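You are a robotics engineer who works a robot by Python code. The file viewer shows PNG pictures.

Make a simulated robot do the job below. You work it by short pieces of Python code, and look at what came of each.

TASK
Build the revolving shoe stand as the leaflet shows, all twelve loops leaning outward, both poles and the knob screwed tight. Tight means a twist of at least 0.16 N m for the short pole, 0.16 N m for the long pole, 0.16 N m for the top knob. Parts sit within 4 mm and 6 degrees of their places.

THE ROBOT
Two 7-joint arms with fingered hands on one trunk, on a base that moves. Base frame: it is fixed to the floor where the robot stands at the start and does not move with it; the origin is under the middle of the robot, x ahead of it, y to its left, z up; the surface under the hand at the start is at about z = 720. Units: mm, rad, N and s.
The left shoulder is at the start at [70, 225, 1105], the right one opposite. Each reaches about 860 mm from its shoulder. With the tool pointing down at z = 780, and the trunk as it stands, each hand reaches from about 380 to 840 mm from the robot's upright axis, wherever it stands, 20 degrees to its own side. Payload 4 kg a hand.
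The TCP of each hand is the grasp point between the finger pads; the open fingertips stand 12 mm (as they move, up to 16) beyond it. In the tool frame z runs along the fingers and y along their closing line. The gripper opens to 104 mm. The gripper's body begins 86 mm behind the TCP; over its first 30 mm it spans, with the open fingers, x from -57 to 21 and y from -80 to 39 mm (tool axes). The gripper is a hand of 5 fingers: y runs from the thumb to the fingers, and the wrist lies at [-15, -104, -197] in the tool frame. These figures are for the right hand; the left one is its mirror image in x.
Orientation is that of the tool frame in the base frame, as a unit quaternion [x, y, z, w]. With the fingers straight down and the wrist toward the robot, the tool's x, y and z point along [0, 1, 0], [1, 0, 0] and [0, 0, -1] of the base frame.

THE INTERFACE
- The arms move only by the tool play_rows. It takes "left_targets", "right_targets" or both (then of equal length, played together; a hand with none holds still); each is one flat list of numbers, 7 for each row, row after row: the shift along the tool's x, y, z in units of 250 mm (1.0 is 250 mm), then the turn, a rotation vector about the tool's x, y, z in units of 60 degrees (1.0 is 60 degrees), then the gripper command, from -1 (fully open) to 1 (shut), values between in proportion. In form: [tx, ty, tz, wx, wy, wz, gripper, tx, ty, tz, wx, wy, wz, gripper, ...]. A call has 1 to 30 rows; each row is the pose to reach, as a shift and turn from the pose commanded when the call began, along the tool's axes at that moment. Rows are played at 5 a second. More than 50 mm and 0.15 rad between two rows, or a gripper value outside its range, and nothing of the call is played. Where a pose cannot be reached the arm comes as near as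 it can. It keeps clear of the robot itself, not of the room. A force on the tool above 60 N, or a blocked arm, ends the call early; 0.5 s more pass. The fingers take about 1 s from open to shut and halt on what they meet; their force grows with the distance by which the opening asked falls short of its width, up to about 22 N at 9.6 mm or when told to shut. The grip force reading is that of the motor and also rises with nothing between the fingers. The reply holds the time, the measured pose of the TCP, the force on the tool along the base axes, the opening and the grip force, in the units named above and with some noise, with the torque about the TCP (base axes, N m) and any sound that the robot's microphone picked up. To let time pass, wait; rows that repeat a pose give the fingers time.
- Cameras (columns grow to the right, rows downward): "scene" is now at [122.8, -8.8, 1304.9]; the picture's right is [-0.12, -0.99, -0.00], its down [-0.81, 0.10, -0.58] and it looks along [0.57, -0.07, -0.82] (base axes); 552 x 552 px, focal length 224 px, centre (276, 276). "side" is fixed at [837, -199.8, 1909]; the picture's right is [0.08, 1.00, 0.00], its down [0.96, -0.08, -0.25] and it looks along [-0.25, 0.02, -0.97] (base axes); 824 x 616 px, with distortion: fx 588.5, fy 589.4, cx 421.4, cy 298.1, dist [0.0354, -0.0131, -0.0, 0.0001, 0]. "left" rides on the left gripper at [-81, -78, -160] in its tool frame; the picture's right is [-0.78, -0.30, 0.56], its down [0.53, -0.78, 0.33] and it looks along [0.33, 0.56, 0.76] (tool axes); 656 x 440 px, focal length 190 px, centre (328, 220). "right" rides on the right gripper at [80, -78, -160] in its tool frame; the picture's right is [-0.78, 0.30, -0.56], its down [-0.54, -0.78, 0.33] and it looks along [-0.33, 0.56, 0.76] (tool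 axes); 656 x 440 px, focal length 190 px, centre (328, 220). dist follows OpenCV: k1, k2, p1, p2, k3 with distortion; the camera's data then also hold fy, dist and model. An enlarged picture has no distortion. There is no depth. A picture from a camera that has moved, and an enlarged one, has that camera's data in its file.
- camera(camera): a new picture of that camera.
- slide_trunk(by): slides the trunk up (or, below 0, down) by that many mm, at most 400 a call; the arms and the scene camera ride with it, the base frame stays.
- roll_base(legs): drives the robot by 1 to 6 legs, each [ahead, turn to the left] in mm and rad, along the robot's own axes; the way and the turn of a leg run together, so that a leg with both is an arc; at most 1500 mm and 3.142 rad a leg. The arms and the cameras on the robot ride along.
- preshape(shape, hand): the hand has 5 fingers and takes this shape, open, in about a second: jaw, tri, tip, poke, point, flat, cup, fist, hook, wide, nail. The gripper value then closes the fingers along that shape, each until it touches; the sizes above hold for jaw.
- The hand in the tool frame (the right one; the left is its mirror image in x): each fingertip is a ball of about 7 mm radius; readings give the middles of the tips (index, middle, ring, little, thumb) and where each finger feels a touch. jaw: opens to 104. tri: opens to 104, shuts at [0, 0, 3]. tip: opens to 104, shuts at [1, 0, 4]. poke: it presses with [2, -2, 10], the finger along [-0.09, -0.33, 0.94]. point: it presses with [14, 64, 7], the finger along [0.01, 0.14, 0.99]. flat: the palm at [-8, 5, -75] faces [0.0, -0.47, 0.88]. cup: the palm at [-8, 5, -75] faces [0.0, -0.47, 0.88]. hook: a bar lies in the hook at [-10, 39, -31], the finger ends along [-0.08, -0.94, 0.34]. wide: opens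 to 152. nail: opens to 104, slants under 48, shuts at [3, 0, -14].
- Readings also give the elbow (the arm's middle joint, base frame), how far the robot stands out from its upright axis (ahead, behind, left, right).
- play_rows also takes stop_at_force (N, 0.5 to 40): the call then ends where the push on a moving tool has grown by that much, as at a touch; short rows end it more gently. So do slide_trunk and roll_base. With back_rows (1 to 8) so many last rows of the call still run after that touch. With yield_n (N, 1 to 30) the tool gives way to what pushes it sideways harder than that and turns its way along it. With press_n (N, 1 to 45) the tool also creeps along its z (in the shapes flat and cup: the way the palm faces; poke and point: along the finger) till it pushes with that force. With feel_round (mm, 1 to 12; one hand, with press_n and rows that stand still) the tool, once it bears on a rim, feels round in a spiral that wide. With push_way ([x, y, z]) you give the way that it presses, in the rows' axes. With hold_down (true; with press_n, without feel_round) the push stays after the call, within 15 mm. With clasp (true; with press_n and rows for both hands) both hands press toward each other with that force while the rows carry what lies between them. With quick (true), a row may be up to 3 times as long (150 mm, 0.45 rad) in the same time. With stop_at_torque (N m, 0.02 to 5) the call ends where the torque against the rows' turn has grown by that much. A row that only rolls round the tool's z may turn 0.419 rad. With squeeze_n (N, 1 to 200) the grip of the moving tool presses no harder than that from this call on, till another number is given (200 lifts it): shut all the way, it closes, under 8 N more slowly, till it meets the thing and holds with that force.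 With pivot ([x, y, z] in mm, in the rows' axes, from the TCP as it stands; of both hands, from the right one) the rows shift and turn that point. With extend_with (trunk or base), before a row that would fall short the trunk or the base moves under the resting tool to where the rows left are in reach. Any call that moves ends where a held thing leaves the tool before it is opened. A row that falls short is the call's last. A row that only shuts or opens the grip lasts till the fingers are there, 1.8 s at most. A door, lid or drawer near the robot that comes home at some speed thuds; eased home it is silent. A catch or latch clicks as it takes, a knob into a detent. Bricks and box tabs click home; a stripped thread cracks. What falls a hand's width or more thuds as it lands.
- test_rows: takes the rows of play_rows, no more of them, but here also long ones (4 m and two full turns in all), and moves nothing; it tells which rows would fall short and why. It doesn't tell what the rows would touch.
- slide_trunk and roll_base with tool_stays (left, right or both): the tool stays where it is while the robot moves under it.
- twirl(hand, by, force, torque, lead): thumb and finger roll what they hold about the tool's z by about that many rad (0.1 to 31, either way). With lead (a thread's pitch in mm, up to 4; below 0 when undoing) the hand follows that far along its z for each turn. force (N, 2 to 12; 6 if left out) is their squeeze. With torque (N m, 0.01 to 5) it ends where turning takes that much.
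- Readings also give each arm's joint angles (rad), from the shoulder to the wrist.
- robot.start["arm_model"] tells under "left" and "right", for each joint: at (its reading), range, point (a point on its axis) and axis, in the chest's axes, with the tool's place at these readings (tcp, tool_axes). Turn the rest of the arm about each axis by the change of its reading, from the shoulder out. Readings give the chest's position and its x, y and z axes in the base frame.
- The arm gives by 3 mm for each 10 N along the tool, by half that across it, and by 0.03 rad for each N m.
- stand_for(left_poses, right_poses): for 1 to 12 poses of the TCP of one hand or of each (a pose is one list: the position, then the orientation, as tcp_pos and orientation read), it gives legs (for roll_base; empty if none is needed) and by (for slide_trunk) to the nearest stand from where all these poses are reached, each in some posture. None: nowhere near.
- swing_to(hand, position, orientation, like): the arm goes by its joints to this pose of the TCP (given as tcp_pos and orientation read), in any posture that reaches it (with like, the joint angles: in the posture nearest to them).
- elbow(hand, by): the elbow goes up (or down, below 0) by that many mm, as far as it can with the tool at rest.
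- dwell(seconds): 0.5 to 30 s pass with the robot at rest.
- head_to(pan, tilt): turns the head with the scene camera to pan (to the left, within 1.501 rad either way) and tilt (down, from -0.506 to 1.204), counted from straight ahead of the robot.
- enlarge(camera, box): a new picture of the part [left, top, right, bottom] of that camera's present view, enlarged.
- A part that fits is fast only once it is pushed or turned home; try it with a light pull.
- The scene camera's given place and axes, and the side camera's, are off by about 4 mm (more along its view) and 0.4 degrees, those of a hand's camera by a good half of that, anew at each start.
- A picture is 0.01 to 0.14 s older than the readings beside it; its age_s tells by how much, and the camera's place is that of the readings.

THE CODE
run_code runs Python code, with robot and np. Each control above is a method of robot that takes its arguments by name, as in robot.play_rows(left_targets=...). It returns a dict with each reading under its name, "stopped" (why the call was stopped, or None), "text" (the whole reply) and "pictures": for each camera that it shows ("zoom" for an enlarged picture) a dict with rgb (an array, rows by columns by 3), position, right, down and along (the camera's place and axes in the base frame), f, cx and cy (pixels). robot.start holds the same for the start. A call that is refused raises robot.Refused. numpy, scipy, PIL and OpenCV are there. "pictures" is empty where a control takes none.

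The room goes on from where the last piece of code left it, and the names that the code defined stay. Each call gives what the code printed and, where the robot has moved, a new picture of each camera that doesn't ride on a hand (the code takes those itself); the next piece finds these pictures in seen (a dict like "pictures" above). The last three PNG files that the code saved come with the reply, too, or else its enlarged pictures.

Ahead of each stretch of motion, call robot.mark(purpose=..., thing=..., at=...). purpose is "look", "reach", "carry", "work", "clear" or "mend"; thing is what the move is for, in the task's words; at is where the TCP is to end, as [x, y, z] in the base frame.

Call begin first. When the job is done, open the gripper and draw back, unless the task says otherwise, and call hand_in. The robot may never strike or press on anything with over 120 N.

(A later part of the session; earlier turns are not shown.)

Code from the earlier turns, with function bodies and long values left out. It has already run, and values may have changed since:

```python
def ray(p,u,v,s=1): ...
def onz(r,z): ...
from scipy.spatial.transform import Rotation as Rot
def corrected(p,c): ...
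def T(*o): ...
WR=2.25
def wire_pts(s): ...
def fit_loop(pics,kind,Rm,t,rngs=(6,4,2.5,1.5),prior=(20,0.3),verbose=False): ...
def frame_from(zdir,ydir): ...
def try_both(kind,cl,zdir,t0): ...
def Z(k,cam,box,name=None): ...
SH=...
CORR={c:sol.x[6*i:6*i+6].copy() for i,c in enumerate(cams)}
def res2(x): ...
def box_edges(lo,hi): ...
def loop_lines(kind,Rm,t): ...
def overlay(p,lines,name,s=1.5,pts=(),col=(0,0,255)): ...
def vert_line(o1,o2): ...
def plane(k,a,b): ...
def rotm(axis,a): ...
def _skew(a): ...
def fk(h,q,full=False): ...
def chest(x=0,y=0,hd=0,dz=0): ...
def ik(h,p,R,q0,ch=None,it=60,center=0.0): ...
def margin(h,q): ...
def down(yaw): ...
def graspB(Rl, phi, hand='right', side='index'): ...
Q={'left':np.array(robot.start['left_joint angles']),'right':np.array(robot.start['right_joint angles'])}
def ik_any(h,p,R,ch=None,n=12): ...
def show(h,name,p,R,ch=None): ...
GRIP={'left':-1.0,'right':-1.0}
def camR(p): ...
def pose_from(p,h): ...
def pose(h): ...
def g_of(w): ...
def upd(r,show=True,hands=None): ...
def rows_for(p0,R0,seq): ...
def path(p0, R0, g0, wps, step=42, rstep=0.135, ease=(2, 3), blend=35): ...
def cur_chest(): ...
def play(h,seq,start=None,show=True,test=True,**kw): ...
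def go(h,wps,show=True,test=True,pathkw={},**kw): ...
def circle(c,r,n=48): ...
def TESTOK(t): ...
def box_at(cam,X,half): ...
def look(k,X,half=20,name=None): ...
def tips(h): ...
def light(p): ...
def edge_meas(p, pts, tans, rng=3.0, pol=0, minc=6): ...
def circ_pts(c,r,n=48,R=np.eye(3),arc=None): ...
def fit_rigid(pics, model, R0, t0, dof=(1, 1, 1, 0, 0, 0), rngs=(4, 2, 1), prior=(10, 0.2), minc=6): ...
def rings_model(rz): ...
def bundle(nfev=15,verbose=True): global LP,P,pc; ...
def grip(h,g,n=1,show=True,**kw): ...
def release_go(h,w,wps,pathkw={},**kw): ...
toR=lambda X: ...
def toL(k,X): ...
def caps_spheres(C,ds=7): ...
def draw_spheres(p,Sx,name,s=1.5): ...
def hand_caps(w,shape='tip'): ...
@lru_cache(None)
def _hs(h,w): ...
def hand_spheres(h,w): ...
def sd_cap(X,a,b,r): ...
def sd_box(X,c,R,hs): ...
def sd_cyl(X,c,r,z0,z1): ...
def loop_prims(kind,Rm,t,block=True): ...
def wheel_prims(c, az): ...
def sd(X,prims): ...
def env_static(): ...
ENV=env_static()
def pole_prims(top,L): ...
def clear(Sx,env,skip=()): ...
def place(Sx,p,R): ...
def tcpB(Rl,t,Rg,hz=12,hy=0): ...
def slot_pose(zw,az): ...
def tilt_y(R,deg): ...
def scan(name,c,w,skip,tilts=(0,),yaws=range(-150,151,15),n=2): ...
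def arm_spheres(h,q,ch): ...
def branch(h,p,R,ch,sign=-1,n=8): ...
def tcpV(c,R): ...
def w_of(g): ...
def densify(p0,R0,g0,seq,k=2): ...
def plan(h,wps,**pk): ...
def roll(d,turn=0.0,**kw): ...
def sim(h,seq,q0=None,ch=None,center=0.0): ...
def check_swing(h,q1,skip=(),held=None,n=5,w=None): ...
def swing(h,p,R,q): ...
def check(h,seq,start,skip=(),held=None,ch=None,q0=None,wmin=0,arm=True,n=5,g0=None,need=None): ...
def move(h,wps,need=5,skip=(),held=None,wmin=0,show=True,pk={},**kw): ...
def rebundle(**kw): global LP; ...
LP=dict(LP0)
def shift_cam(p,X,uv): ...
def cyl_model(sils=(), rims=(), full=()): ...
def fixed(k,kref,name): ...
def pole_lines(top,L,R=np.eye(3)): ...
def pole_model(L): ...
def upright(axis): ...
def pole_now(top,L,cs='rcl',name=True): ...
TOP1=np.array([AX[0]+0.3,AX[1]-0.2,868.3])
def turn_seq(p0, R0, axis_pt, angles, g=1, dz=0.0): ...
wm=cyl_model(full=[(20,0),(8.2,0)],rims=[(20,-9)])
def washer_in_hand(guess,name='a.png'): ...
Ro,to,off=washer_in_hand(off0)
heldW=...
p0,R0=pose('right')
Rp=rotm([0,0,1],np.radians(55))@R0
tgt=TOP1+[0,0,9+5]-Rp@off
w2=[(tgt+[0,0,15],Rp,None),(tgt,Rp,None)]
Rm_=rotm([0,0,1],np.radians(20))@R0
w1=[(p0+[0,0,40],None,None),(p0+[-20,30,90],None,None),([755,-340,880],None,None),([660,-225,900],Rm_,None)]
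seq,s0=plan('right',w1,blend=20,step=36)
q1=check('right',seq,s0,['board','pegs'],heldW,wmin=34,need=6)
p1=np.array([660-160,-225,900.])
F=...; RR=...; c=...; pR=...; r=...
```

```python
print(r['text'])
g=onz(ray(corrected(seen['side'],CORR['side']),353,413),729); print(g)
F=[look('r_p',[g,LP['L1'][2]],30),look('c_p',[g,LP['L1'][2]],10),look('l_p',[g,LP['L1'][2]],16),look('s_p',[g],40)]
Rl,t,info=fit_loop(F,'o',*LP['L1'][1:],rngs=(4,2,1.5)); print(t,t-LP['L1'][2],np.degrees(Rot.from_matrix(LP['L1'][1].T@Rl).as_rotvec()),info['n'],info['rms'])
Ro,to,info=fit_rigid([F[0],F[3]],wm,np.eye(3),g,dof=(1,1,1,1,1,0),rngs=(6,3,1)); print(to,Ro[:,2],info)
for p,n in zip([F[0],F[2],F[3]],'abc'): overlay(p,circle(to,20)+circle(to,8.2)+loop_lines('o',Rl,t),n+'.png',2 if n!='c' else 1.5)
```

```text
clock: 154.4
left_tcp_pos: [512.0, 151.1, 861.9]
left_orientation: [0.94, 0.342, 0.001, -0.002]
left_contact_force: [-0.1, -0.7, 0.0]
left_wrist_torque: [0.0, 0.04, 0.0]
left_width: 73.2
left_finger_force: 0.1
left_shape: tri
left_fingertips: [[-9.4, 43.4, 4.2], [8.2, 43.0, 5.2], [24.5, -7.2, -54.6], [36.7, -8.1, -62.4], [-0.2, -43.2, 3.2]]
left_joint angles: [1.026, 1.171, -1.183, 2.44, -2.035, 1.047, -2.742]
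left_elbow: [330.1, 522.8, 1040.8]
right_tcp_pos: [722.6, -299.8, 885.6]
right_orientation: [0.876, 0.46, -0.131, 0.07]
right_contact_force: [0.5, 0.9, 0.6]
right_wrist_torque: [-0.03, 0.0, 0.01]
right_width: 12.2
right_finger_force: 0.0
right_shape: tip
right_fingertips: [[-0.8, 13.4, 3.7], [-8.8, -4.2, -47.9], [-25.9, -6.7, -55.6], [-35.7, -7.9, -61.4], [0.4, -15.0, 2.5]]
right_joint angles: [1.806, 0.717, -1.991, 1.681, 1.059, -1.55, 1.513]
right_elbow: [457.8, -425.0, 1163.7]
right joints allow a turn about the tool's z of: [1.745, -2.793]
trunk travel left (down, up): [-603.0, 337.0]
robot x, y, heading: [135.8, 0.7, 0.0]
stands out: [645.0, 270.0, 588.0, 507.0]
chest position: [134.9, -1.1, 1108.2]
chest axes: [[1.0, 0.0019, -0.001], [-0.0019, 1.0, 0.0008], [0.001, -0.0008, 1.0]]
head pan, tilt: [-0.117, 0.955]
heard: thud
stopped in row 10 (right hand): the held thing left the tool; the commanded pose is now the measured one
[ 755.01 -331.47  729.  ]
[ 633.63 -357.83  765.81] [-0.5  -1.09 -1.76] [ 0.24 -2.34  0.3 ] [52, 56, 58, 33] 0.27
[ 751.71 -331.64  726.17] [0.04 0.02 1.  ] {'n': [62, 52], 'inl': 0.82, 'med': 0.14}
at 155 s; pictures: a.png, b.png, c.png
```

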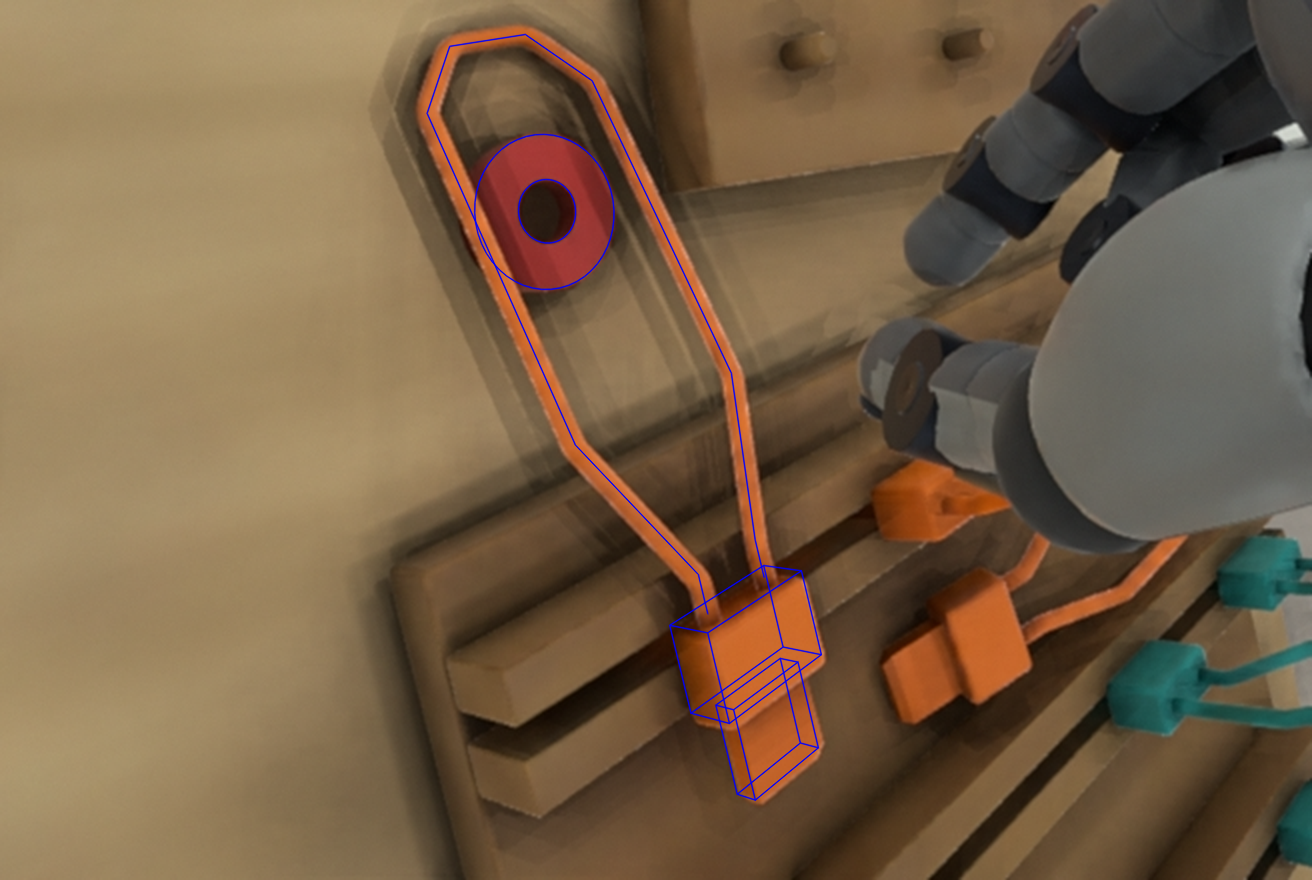

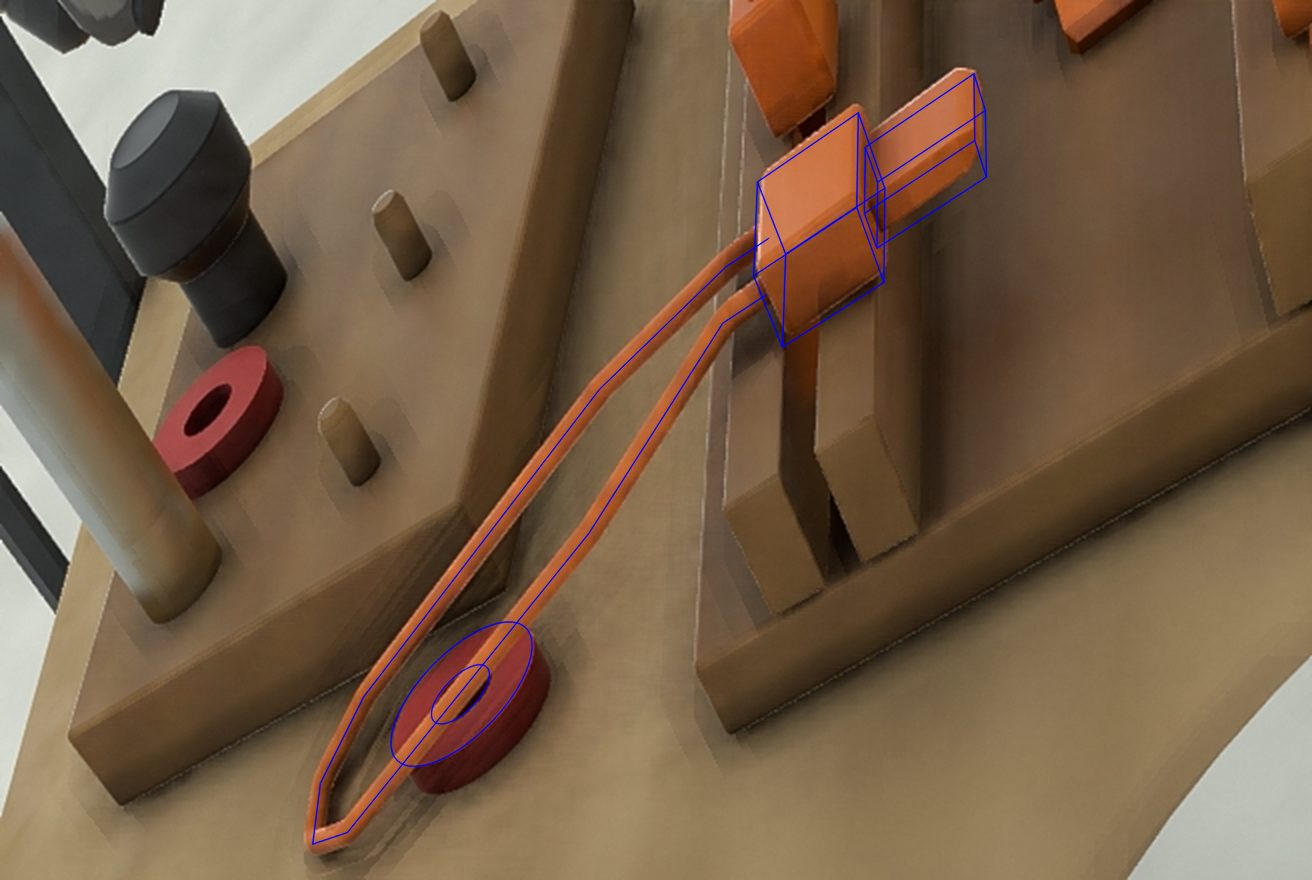

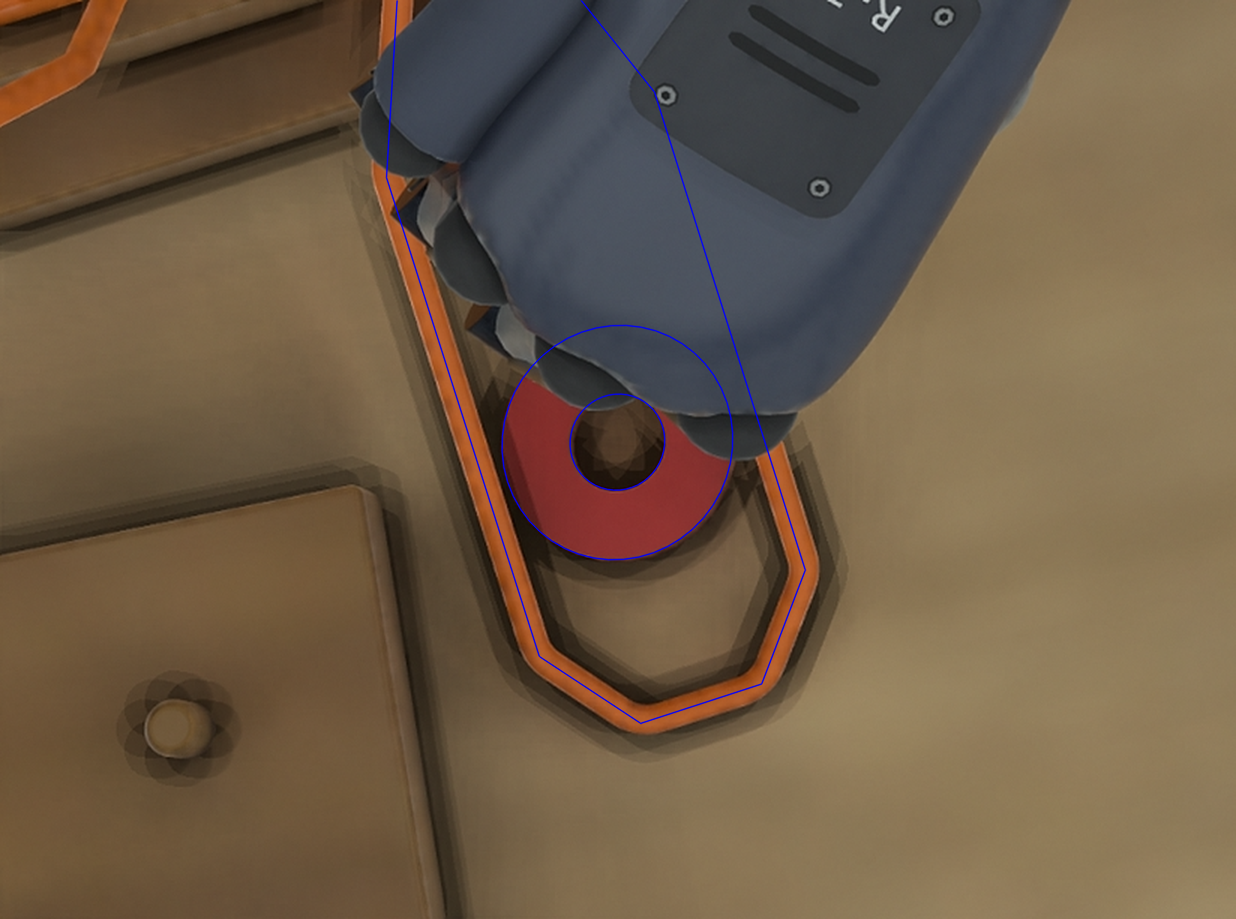

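```python
LP['L1']=('o',Rl,t); ENV['L1']=loop_prims(*LP['L1'])
Ro,to,info=fit_rigid([F[0],F[2],F[3]],wm,np.eye(3),to,dof=(1,1,1,0,0,0),rngs=(2,1)); print(to,info)
WA=to.copy(); W=wire_pts(SH['o'])@Rl.T+t; print(W); print('washer in loop frame',Rl.T@(WA-t), 'heading',np.degrees(np.arctan2(Rl[1,2],Rl[0,2])))
ch=cur_chest(); res_=[]
for yaw in (-25,-15,-5,5,13,25):
    for tl in (0,-8,-15,-25):
        R=tilt_y(down(yaw),tl); p=tcpV(WA+[0,0,1],R); hs=place(hand_spheres('right',50),p,R); c1=clear(hs,ENV,['table'])[:2]
        q,e=ik('right',p,R,Q['right'],ch); c2=clear(arm_spheres('right',q,ch),ENV)[0]
        print(yaw,tl,c1,c2,q,(ch[1]@fk('right',q,True)[2][3]+ch[0]).round())
```

```text
[ 751.63 -331.75  725.94] {'n': [62, 62, 53], 'inl': 0.65, 'med': 0.21}
[[ 653.03 -344.09  766.12]
 [ 662.41 -341.91  766.28]
 [ 695.33 -319.12  753.66]
 [ 776.08 -300.53  725.71]
 [ 794.39 -309.64  720.45]
 [ 799.3  -330.79  720.56]
 [ 786.85 -346.97  725.95]
 [ 706.09 -365.55  753.89]
 [ 666.48 -359.45  766.37]
 [ 657.1  -361.62  766.21]]
washer in loop frame [  1.05  41.85 120.16] heading 13.058138916844495
-25 0 [(-10.2, 'L1'), (14.9, 'board')] (-15.7, 'O1') [ 1.5   0.85 -2.04  1.55  0.76 -0.91  1.59] [ 434. -463. 1082.]
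-25 -8 [(-9.5, 'L1'), (17.9, 'board')] (-0.5, 'O1') [ 1.52  0.77 -2.06  1.51  0.79 -1.04  1.54] [ 453. -443. 1085.]
-25 -15 [(-7.7, 'L1'), (19.2, 'board')] (12.0, 'O1') [ 1.53  0.7  -2.09  1.46  0.82 -1.14  1.5 ] [ 469. -424. 1086.]
-25 -25 [(-6.2, 'L1'), (19.2, 'board')] (27.0, 'O1') [ 1.52  0.59 -2.13  1.38  0.85 -1.26  1.43] [ 489. -394. 1084.]
-15 0 [(-4.5, 'L1'), (13.8, 'O1')] (-18.2, 'O1') [ 1.5   0.89 -2.04  1.55  0.78 -0.78  1.42] [ 425. -471. 1084.]
-15 -8 [(-7.1, 'L1'), (20.8, 'board')] (-9.8, 'O1') [ 1.52  0.82 -2.07  1.54  0.76 -0.92  1.41] [ 442. -455. 1087.]
-15 -15 [(-9.2, 'L1'), (24.4, 'board')] (1.8, 'O1') [ 1.54  0.75 -2.1   1.52  0.76 -1.02  1.39] [ 458. -438. 1089.]
-15 -25 [(-9.9, 'L1'), (24.2, 'board')] (17.8, 'O1') [ 1.54  0.65 -2.15  1.47  0.76 -1.17  1.36] [ 479. -410. 1088.]
-5 0 [(1.1, 'L1'), (7.9, 'O1')] (-17.8, 'O1') [ 1.52  0.92 -2.06  1.53  0.84 -0.64  1.21] [ 418. -477. 1087.]
-5 -8 [(-1.0, 'L1'), (20.2, 'O1')] (-16.1, 'O1') [ 1.53  0.86 -2.09  1.55  0.76 -0.78  1.25] [ 433. -465. 1089.]
-5 -15 [(-3.7, 'L1'), (27.4, 'board')] (-8.1, 'O1') [ 1.55  0.8  -2.12  1.55  0.72 -0.9   1.27] [ 447. -451. 1091.]
-5 -25 [(-7.5, 'L1'), (29.4, 'rack')] (7.7, 'O1') [ 1.55  0.71 -2.17  1.53  0.68 -1.05  1.28] [ 467. -427. 1092.]
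5 0 [(4.3, 'O2'), (4.7, 'L1')] (-12.9, 'O1') [ 1.54  0.93 -2.1   1.5   0.99 -0.5   0.94] [ 416. -480. 1091.]
5 -8 [(4.6, 'L1'), (10.4, 'O1')] (-16.5, 'O1') [ 1.55  0.89 -2.11  1.54  0.81 -0.64  1.06] [ 425. -472. 1092.]
5 -15 [(1.8, 'L1'), (20.2, 'O1')] (-17.2, 'O1') [ 1.56  0.85 -2.13  1.56  0.7  -0.76  1.12] [ 436. -462. 1094.]
5 -25 [(-2.6, 'L1'), (26.5, 'rack')] (-3.5, 'O1') [ 1.56  0.77 -2.18  1.58  0.6  -0.93  1.18] [ 455. -442. 1095.]
13 0 [(-5.7, 'O2'), (6.1, 'L1')] (-5.4, 'O1') [ 1.58  0.93 -2.17  1.46  1.2  -0.39  0.65] [ 417. -479. 1098.]
13 -8 [(6.0, 'L1'), (7.6, 'O1')] (-15.4, 'O1') [ 1.57  0.91 -2.15  1.52  0.89 -0.53  0.87] [ 422. -475. 1096.]
13 -15 [(5.8, 'L1'), (9.6, 'O1')] (-18.2, 'O1') [ 1.57  0.88 -2.15  1.56  0.72 -0.65  0.99] [ 430. -468. 1096.]
13 -25 [(1.2, 'L1'), (23.2, 'O1')] (-15.3, 'O1') [ 1.57  0.81 -2.2   1.6   0.56 -0.82  1.09] [ 445. -453. 1097.]
25 0 [(-19.6, 'O2'), (2.8, 'L1')] (5.2, 'O2') [ 1.59  0.91 -2.2   1.38  1.75 -0.33 -0.04] [ 420. -477. 1100.]
25 -8 [(1.3, 'O2'), (3.5, 'L1')] (-6.8, 'O1') [ 1.64  0.89 -2.27  1.47  1.18 -0.34  0.48] [ 425. -473. 1110.]
25 -15 [(2.4, 'O1'), (3.1, 'L1')] (-16.2, 'O1') [ 1.61  0.9  -2.22  1.54  0.82 -0.46  0.73] [ 424. -474. 1104.]
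25 -25 [(1.9, 'O1'), (2.5, 'L1')] (-23.1, 'O1') [ 1.59  0.87 -2.22  1.61  0.52 -0.63  0.94] [ 431. -467. 1100.]
at 155 s; pictures: none, as the robot has not moved
```

```python
ZT=718.0; ENV.update(env_static())
def self_motion(h,p,R,q0,ch,n=14,step=0.12):
    out=[]; q0,e=ik(h,p,R,q0,ch,it=80)
    if e>1: return out
    out.append(q0)
    for sg in(1,-1):
        q=q0.copy(); prev=None
        for i in range(n):
            tp,tR,pts,axs=fk(h,q,True); J=np.vstack([np.cross(axs,tp-pts).T/200,axs.T]); v=np.linalg.svd(J)[2][-1]
            if prev is None: v=v*sg*np.sign(v[2])
            elif v@prev<0: v=-v
            prev=v; q2,e=ik(h,p,R,q+v*step*1.5,ch,it=15)
            if e>1 or margin(h,q2).min()<0.06: break
            q=q2; out.append(q.copy())
    return out
def elbow_pos(h,q,ch): return ch[1]@fk(h,q,True)[2][3]+ch[0]
for dz in(0,100,200):
  ch=chest(135,0,0,dz)
  for yaw,tl in((5,-5),(5,-10),(0,-6),(10,-12)):
    R=tilt_y(down(yaw),tl); p=tcpV(WA+[0,0,2],R); c1=clear(place(hand_spheres('right',50),p,R),ENV,['table'])[:2]
    sm=self_motion('right',p,R,Q['right'],ch); rr=[(clear(arm_spheres('right',q,ch),{k:ENV[k] for k in['O1','O2','T1']})[0],elbow_pos('right',q,ch).round().tolist(),margin('right',q).min().round(2)) for q in sm]
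    print(dz,yaw,tl,c1,'now',rr[0],'best',max(rr))
```

```text
0 5 -5 [(4.9, 'L1'), (8.9, 'O1')] now ((-15.7, 'O1'), [420.0, -475.0, 1091.0], np.float64(0.46)) best ((-6.4, 'O1'), [444.0, -451.0, 1136.0], np.float64(0.1))
0 5 -10 [(4.3, 'L1'), (12.3, 'O1')] now ((-16.2, 'O1'), [427.0, -469.0, 1092.0], np.float64(0.45)) best ((-5.9, 'O1'), [452.0, -442.0, 1139.0], np.float64(0.08))
0 0 -6 [(3.0, 'L1'), (11.7, 'O1')] now ((-16.1, 'O1'), [424.0, -472.0, 1089.0], np.float64(0.48)) best ((-5.9, 'O1'), [449.0, -446.0, 1136.0], np.float64(0.1))
0 10 -12 [(6.4, 'L1'), (9.8, 'O1')] now ((-16.5, 'O1'), [426.0, -470.0, 1094.0], np.float64(0.43)) best ((-6.6, 'O1'), [452.0, -442.0, 1141.0], np.float64(0.07))
100 5 -5 [(4.9, 'L1'), (8.9, 'O1')] now ((-5.9, 'O1'), [443.0, -444.0, 1138.0], np.float64(0.43)) best ((1.2, 'O1'), [468.0, -421.0, 1169.0], np.float64(0.12))
100 5 -10 [(4.3, 'L1'), (12.3, 'O1')] now ((-6.2, 'O1'), [449.0, -438.0, 1138.0], np.float64(0.42)) best ((2.2, 'O1'), [476.0, -410.0, 1173.0], np.float64(0.08))
100 0 -6 [(3.0, 'L1'), (11.7, 'O1')] now ((-6.0, 'O1'), [446.0, -440.0, 1136.0], np.float64(0.45)) best ((2.4, 'O1'), [474.0, -414.0, 1171.0], np.float64(0.1))
100 10 -12 [(6.4, 'L1'), (9.8, 'O1')] now ((-6.9, 'O1'), [448.0, -439.0, 1140.0], np.float64(0.41)) best ((1.1, 'O1'), [476.0, -412.0, 1173.0], np.float64(0.08))
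200 5 -5 [(4.9, 'L1'), (8.9, 'O1')] now ((0.4, 'O1'), [454.0, -392.0, 1167.0], np.float64(0.44)) best ((3.5, 'O1'), [476.0, -372.0, 1186.0], np.float64(0.12))
200 5 -10 [(4.3, 'L1'), (12.3, 'O1')] now ((0.8, 'O1'), [458.0, -387.0, 1167.0], np.float64(0.43)) best ((6.6, 'O1'), [480.0, -365.0, 1187.0], np.float64(0.11))
200 0 -6 [(3.0, 'L1'), (11.7, 'O1')] now ((0.8, 'O1'), [456.0, -389.0, 1166.0], np.float64(0.44)) best ((6.2, 'O1'), [478.0, -368.0, 1186.0], np.float64(0.13))
200 10 -12 [(6.4, 'L1'), (9.8, 'O1')] now ((-0.5, 'O1'), [457.0, -388.0, 1167.0], np.float64(0.42)) best ((4.1, 'O1'), [478.0, -368.0, 1186.0], np.float64(0.13))
at 155 s; pictures: none, as the robot has not moved
```

```python
ENV['washerA']=[('cyl',WA,20,ZT,WA[2])]
k,Rl,t=LP['L1']; ch=cur_chest()
for phi in(50,60,70,80,90):
    Rg=graspB(Rl,phi); p=tcpB(Rl,t,Rg,hz=11,hy=-1.5); q,e=ik('right',p,Rg,Q['right'],ch)
    print(phi,clear(place(hand_spheres('right',44),p,Rg),ENV,['L1'])[:3],clear(arm_spheres('right',q,ch),ENV)[0],q,margin('right',q).min().round(2),e.round(1))
# resting pose of a loop on a flat top, lean downward
def rest_pose(block_xy,heading,z=None):
    z=ZT if z is None else z; W=wire_pts(SH['o']); best=None
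    for inc in np.radians(np.arange(0,30,0.1)):
        a=np.radians(heading); d=np.array([np.cos(a)*np.cos(inc),np.sin(a)*np.cos(inc),np.sin(inc)]); R=frame_from(d,[0,0,-1])
        zt=(R@W[4])[2]-WR; zb=min((R@[0,7,0])[2],(R@[0,3.2,-20])[2])
        if best is None or abs(zt-zb)<best[0]: best=(abs(zt-zb),R,-zb,inc)
    return best[1],np.array([*block_xy,z+best[2]]),np.degrees(best[3])
Rn,tn,inc=rest_pose((640,-252),14); print(tn,inc,clear(caps_spheres([(a[1],a[2],WR) for a in loop_prims('o',Rn,tn,False)]),ENV,['L1','table'])[:3])
for phi in(30,40,50,60):
    Rg=graspB(Rn,phi); p=tcpB(Rn,tn,Rg,hz=11,hy=-1.5); q,e=ik('right',p,Rg,Q['right'],ch)
    print(phi,clear(place(hand_spheres('right',44),p,Rg),ENV,['L1'])[:3],clear(arm_spheres('right',q,ch),ENV)[0],q,margin('right',q).min().round(2),e.round(1))
```

```text
50 [(-2.6, 'rack'), (5.5, 'O2'), (41.4, 'table')] (42.3, 'O1') [ 1.51  0.51 -2.06  1.17  1.35 -1.89  1.78] 0.12 0.0
60 [(-2.6, 'rack'), (3.1, 'O2'), (41.4, 'table')] (41.3, 'O1') [ 1.54  0.62 -2.03  1.37  1.28 -1.82  1.95] 0.19 0.0
70 [(-2.6, 'rack'), (1.5, 'O2'), (35.7, 'O1')] (39.1, 'O1') [ 1.56  0.73 -2.01  1.54  1.2  -1.74  2.1 ] 0.26 0.0
80 [(-2.5, 'rack'), (-0.6, 'O2'), (21.0, 'O1')] (35.8, 'O1') [ 1.57  0.82 -2.01  1.69  1.1  -1.67  2.25] 0.34 0.0
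90 [(-2.4, 'rack'), (2.8, 'O2'), (4.0, 'O1')] (35.4, 'O1') [ 1.56  0.91 -2.01  1.83  0.96 -1.6   2.4 ] 0.41 0.0
[ 640.   -252.    726.01] 14.200000000000001 [(18.5, 'wheelA'), (39.0, 'rack'), (58.3, 'washerA')]
30 [(4.0, 'table'), (5.0, 'rack'), (22.9, 'wheelA')] (78.3, 'O1') [ 1.36  0.17 -2.04  0.81  1.4  -1.97  1.71] 0.04 0.0
40 [(4.0, 'table'), (5.4, 'rack'), (33.5, 'wheelA')] (66.4, 'O1') [ 1.41  0.3  -2.    1.08  1.37 -1.9   1.93] 0.11 0.0
50 [(4.0, 'table'), (6.0, 'rack'), (35.5, 'wheelA')] (59.7, 'O1') [ 1.44  0.4  -1.97  1.29  1.31 -1.82  2.12] 0.18 0.0
60 [(4.0, 'table'), (6.7, 'rack'), (37.9, 'wheelA')] (57.6, 'O1') [ 1.45  0.5  -1.96  1.48  1.21 -1.75  2.3 ] 0.25 0.0
at 155 s; pictures: none, as the robot has not moved
```

```python
k,Rl,t=LP['L1']; Rg=graspB(Rl,55); pg=tcpB(Rl,t,Rg,hz=11,hy=-2)-Rg@[0,2,0]
robot.mark(purpose='mend',thing='orange loop that rings the fallen washer',at=pg.round().tolist())
r=move('right',[(pg+[15,10,75],Rg,g_of(44)),(pg+[0,0,28],Rg,None)],need=4,pk=dict(blend=15,step=32))
def meas_loop(kind,Rl,t,cs='rl',rngs=(5,3,1.5),names=True,prior=(20,0.3)):
    W=wire_pts(SH[kind])@Rl.T+t; X=np.r_[W,[t+Rl@[0,0,-22]]]
    F=[look(c+'_p',X,{'r':14,'c':6,'l':10,'s':14}[c]) for c in cs]
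    R2,t2,info=fit_loop(F,kind,Rl,t,rngs=rngs,prior=prior)
    print('loop',t2,'moved',t2-t,'turned',np.degrees(Rot.from_matrix(Rl.T@R2).as_rotvec()),info['n'],info['rms'],info['sd'])
    if names:
        for p,n,c in zip(F,'abc',cs): overlay(p,loop_lines(kind,R2,t2),n+'.png',1.5 if c=='s' else 2,pts=tips('right')[[0,4]])
    return R2,t2
R2,t2=meas_loop('o',Rl,t,'r'); R3,t3=meas_loop('o',Rl,t,'rls')
```

```text
11 rows; ik err 0.0 margin 0.06 j 6 | ['hand-O2:-3.9@9', 'hand-L1:17.9@10', 'hand-rack:25.9@10', 'hand-O1:44.7@7', 'arm-O1:57.3@10'] q [ 1.55  0.6  -1.98  1.32  1.3  -1.93  1.86]
Traceback (most recent call last):
  File "code65", line 4, in <module>
    r=move('right',[(pg+[15,10,75],Rg,g_of(44)),(pg+[0,0,28],Rg,None)],need=4,pk=dict(blend=15,step=32))
  File "code42", line 16, in move
    seq,s0=plan(h,wps,**pk); check(h,seq,s0,skip,held,wmin=wmin,need=need); return play(h,seq,s0,show,**kw)
                             ~~~~~^^^^^^^^^^^^^^^^^^^^^^^^^^^^^^^^^^^^^^^^
  File "code42", line 13, in check
    if need is not None and (srt[0][1][0]<need or es.max()>2): raise RuntimeError('too close')
                                                               ^^^^^^^^^^^^^^^^^^^^^^^^^^^^^^^
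RuntimeError: too close
at 155 s; pictures: none, as the robot has not moved
```

```python
for phi in(55,50,45):
  Rg=graspB(Rl,phi); pg=tcpB(Rl,t,Rg,hz=11,hy=-2)-Rg@[0,2,0]
  for a,b in (([0,-30,-65],[0,-8,-25]),([12,-30,-60],[8,-6,-22]),([20,-30,-55],[10,-6,-20])):
    seq,s0=plan('right',[(pg+Rg@a,Rg,g_of(44)),(pg+Rg@b,Rg,None),(pg+Rg@[b[0]/2,0,-10],Rg,None),(pg,Rg,None)],blend=8,step=25); print(phi,a,end=' '); check('right',seq,s0,['rack'],n=3)
```

```text
55 [0, -30, -65] 12 rows; ik err 0.0 margin 0.06 j 6 | ['hand-L1:3.5@10', 'hand-O2:7.1@11', 'hand-table:41.9@11'] q [ 1.53  0.57 -2.05  1.28  1.32 -1.86  1.87]
55 [12, -30, -60] 12 rows; ik err 0.0 margin 0.09 j 6 | ['hand-L1:3.0@9', 'hand-O2:7.1@11', 'hand-table:41.9@11'] q [ 1.53  0.57 -2.04  1.28  1.32 -1.86  1.87]
55 [20, -30, -55] 12 rows; ik err 0.0 margin 0.1 j 6 | ['hand-L1:2.6@9', 'hand-O2:7.1@11', 'hand-table:41.9@11'] q [ 1.52  0.57 -2.04  1.28  1.32 -1.86  1.87]
50 [0, -30, -65] 12 rows; ik err 0.0 margin 0.04 j 6 | ['hand-L1:3.3@9', 'hand-O2:7.4@11', 'arm-O1:33.3@11'] q [ 1.44  0.54 -1.92  1.18  1.24 -1.96  1.76]
50 [12, -30, -60] 12 rows; ik err 0.0 margin 0.06 j 6 | ['hand-L1:2.8@9', 'hand-O2:7.4@11', 'arm-O1:40.9@11'] q [ 1.49  0.52 -2.03  1.18  1.32 -1.91  1.78]
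50 [20, -30, -55] 12 rows; ik err 0.0 margin 0.07 j 6 | ['hand-L1:2.8@9', 'hand-O2:7.4@11', 'hand-table:41.9@11'] q [ 1.5   0.51 -2.06  1.18  1.34 -1.9   1.78]
45 [0, -30, -65] 13 rows; ik err 0.0 margin 0.05 j 6 | ['hand-L1:3.1@10', 'hand-O2:7.8@12', 'arm-O1:39.6@12'] q [ 1.46  0.47 -2.04  1.07  1.33 -1.95  1.69]
45 [12, -30, -60] 12 rows; ik err 0.0 margin 0.04 j 6 | ['hand-L1:2.8@9', 'hand-O2:7.8@11', 'arm-O1:37.7@11'] q [ 1.45  0.47 -2.01  1.07  1.31 -1.96  1.68]
45 [20, -30, -55] 12 rows; ik err 0.0 margin 0.06 j 6 | ['hand-L1:2.8@9', 'hand-O2:7.8@11', 'arm-O1:40.4@11'] q [ 1.47  0.46 -2.05  1.07  1.34 -1.95  1.69]
at 155 s; pictures: none, as the robot has not moved
```

```python
def meas_loop(kind,Rl,t,cs='rl',rngs=(5,3,1.5),names=True,prior=(20,0.3)):
    W=wire_pts(SH[kind])@Rl.T+t; X=np.r_[W,[t+Rl@[0,0,-22]]]
    F=[look(c+'_p',X,{'r':14,'c':6,'l':10,'s':14}[c]) for c in cs]
    R2,t2,info=fit_loop(F,kind,Rl,t,rngs=rngs,prior=prior)
    print('loop',cs,t2,'moved',t2-t,'turned',np.degrees(Rot.from_matrix(Rl.T@R2).as_rotvec()),info['n'],info['rms'],info['sd'])
    if names:
        for p,n,c in zip(F,'abc',cs): overlay(p,loop_lines(kind,R2,t2),n+'.png',1.5 if c=='s' else 2,pts=tips('right')[[0,4]])
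    return R2,t2
Rg=graspB(Rl,57); pg=tcpB(Rl,t,Rg,hz=11,hy=-2)-Rg@[0,2,0]
r=move('right',[(pg+Rg@[12,-30,-60],Rg,g_of(45)),(pg+Rg@[6,-6,-22],Rg,None)],need=4,pk=dict(blend=8,step=28))
R2,t2=meas_loop('o',Rl,t,'r',names=False); R3,t3=meas_loop('o',Rl,t,'rls')
```

```text
11 rows; ik err 0.0 margin 0.1 j 6 | ['hand-L1:5.5@10', 'hand-rack:13.3@10', 'hand-O2:13.7@10', 'hand-table:57.4@10', 'arm-O1:59.6@10'] q [ 1.55  0.55 -2.03  1.26  1.32 -1.87  1.87]
t 157.2 stopped: None
   right_tcp_pos: [658.7, -341.4, 786.4]
   right_contact_force: [-0.1, 0.4, -0.1]
   right_wrist_torque: [0.01, -0.04, -0.03]
   right_width: 40.2
   right_finger_force: 0.1
   right_fingertips: [[0.2, 29.1, 5.4], [-8.6, -3.0, -47.2], [-25.9, -6.7, -55.6], [-35.7, -8.4, -61.9], [-0.2, -29.8, 3.9]]
   right_joint angles: [1.532, 0.548, -2.004, 1.246, 1.307, -1.873, 1.855]
   right joints allow a turn about the tool's z of: [0.698, -2.967]
loop r [ 632.27 -355.99  768.39] moved [-1.36  1.84  2.58] turned [-0.47  0.51 -0.  ] [60] 0.16 [0.63, 0.86, 0.52, 0.75, 0.36, 0.69]
loop rls [ 632.71 -356.93  766.5 ] moved [-0.92  0.89  0.69] turned [-0.25  0.34 -0.16] [60, 47, 39] 0.36 [0.26, 0.19, 0.16, 0.09, 0.12, 0.14]
at 157 s; pictures: scene, side, a.png, b.png, c.png
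```

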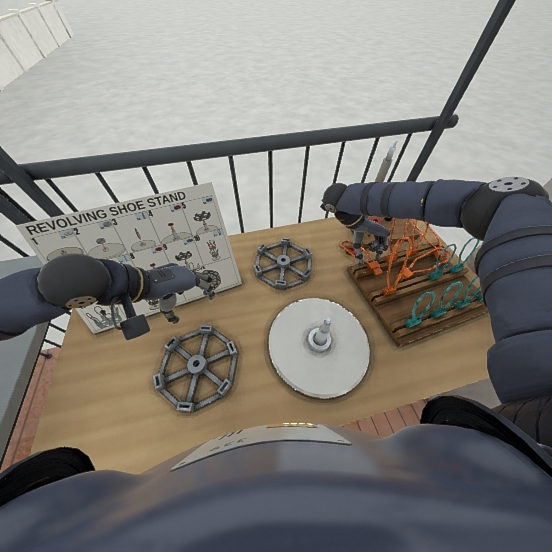

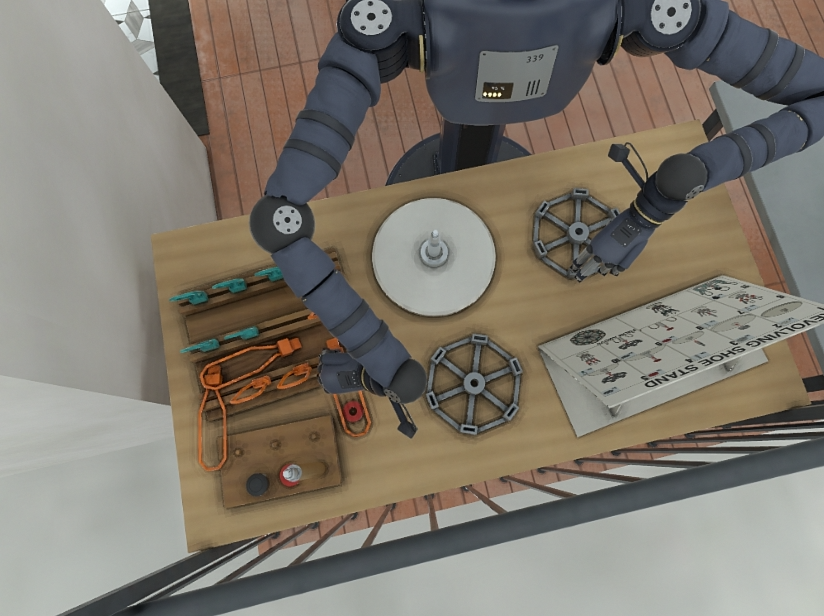

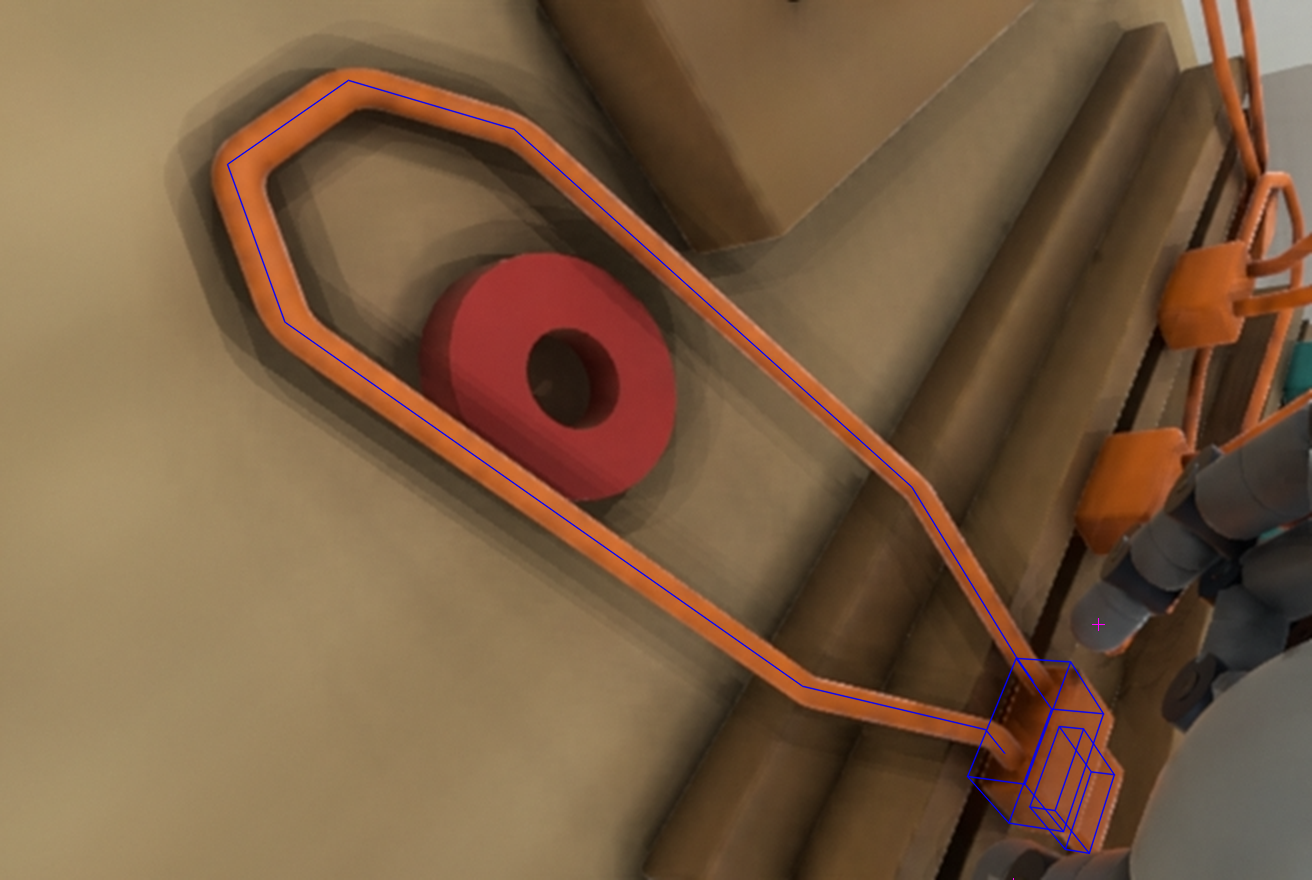

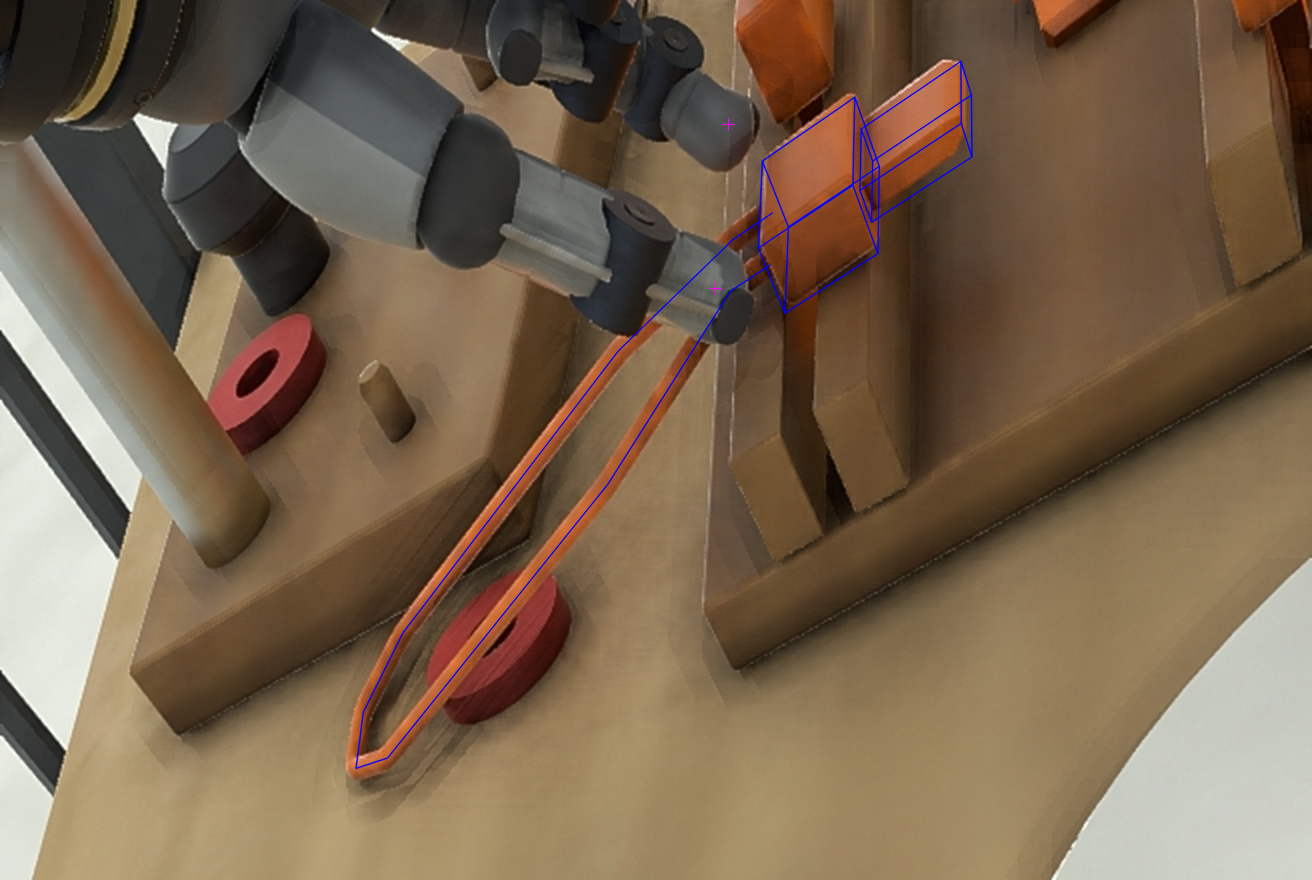

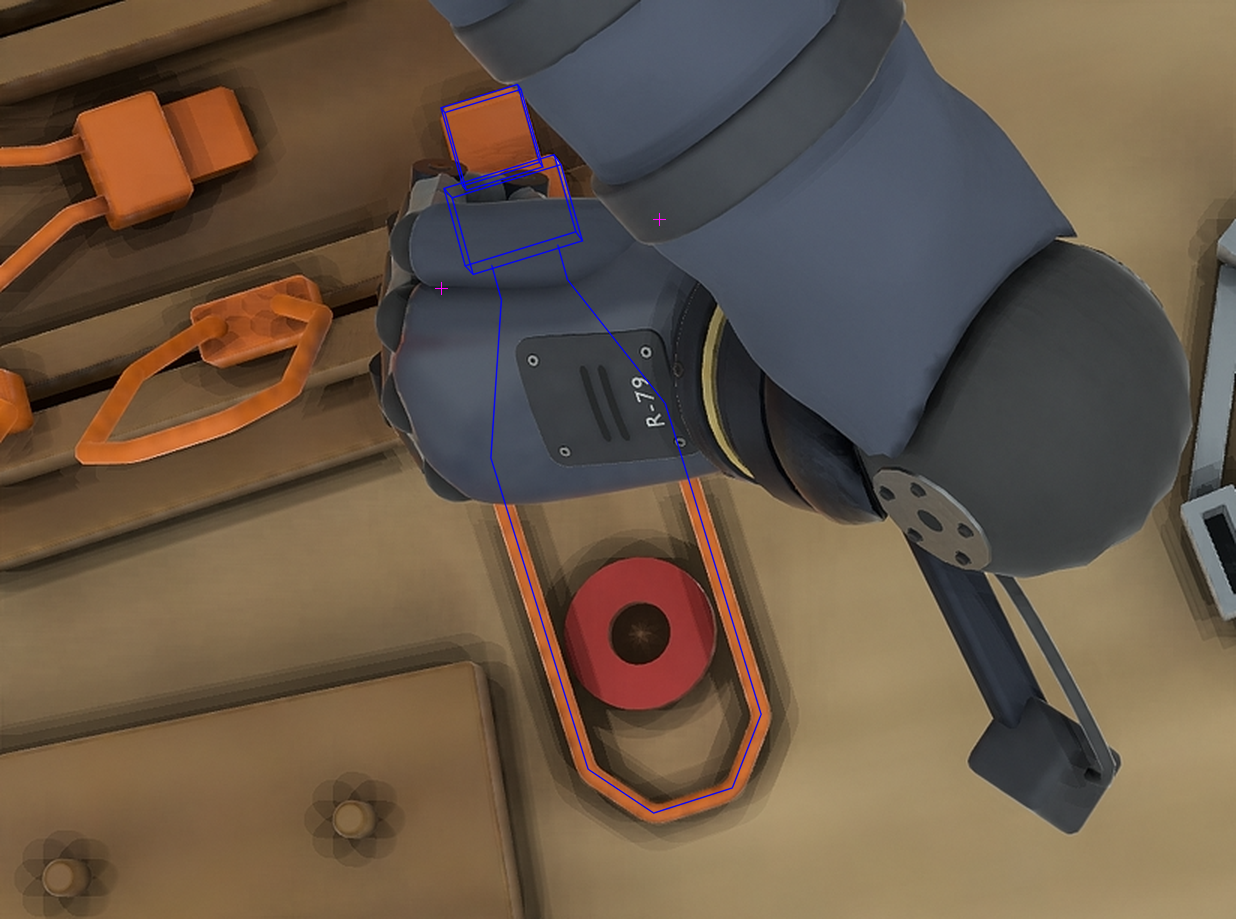

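```python
Rl=R2; t=(R2@[0,0,0]+t2)*0.6+t3*0.4; Rg=graspB(Rl,57); pg=t+Rl@[0,-1.5,11.5]-Rg@[0,0.5,4]
p0,R0=pose('right'); g=GRIP['right']
seq=[(pg+Rg@o,Rg,g) for o in([4.5,-3,-16],[3,-1,-10],[1.5,0,-5],[0.5,0,-2],[0,0,0])]
r=play('right',seq,(p0,R0),stop_at_force=2.5); print(pose('right')[0]-pg)
r=grip('right',1,n=2,squeeze_n=14)
R2,t2=meas_loop('o',Rl,t,'r',names=False); pR,RR=pose('right'); print('pinch in loop frame',R2.T@(tips('right')[[0,4]]-t2).T)
look('l_p',[t+Rl@[0,0,11]],16,'a.png'); look('r_p',[t+Rl@[0,0,11]],40,'b.png');
```

```text
t 158.6 stopped: None
   right_tcp_pos: [646.4, -350.9, 774.6]
   right_contact_force: [-0.4, 0.1, -0.5]
   right_wrist_torque: [-0.02, 0.0, 0.01]
   right_width: 40.2
   right_finger_force: 0.0
   right_fingertips: [[0.2, 29.1, 5.4], [-8.6, -3.0, -47.2], [-25.9, -6.7, -55.6], [-35.7, -8.4, -61.9], [-0.2, -29.8, 3.9]]
   right_joint angles: [1.546, 0.579, -2.047, 1.297, 1.328, -1.854, 1.897]
   right joints allow a turn about the tool's z of: [0.873, -3.142]
[1.91 0.54 1.46]
t 160.3 stopped: None
   right_tcp_pos: [646.4, -350.9, 774.3]
   right_contact_force: [0.2, 0.4, -0.2]
   right_mean force: [0.08, 0.03, 0.14]
   right_wrist_torque: [-0.01, 0.0, -0.01]
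   right_width: 25.4
   right_finger_force: 14.2
   right_fingertips: [[-0.4, 19.5, 3.6], [-8.4, -3.8, -54.3], [-25.4, -7.2, -63.0], [-35.9, -7.9, -68.4], [0.3, -21.7, 3.0]]
   right_touch: [[-0.6, 15.4, 3.7], -, -, -, [0.6, -16.4, 2.8]]
   right_joint angles: [1.546, 0.579, -2.047, 1.295, 1.328, -1.854, 1.897]
   right joints allow a turn about the tool's z of: [0.873, -3.142]
loop r [ 634.18 -354.32  769.14] moved [1.73 2.04 1.51] turned [0.14 0.49 0.31] [59] 0.16 [0.67, 0.88, 0.59, 0.7, 0.36, 0.63]
pinch in loop frame [[ 20.37 -20.83]
 [ -1.83  -1.62]
 [ 11.4   12.21]]
at 160 s; pictures: scene, side, a.png, b.png
```

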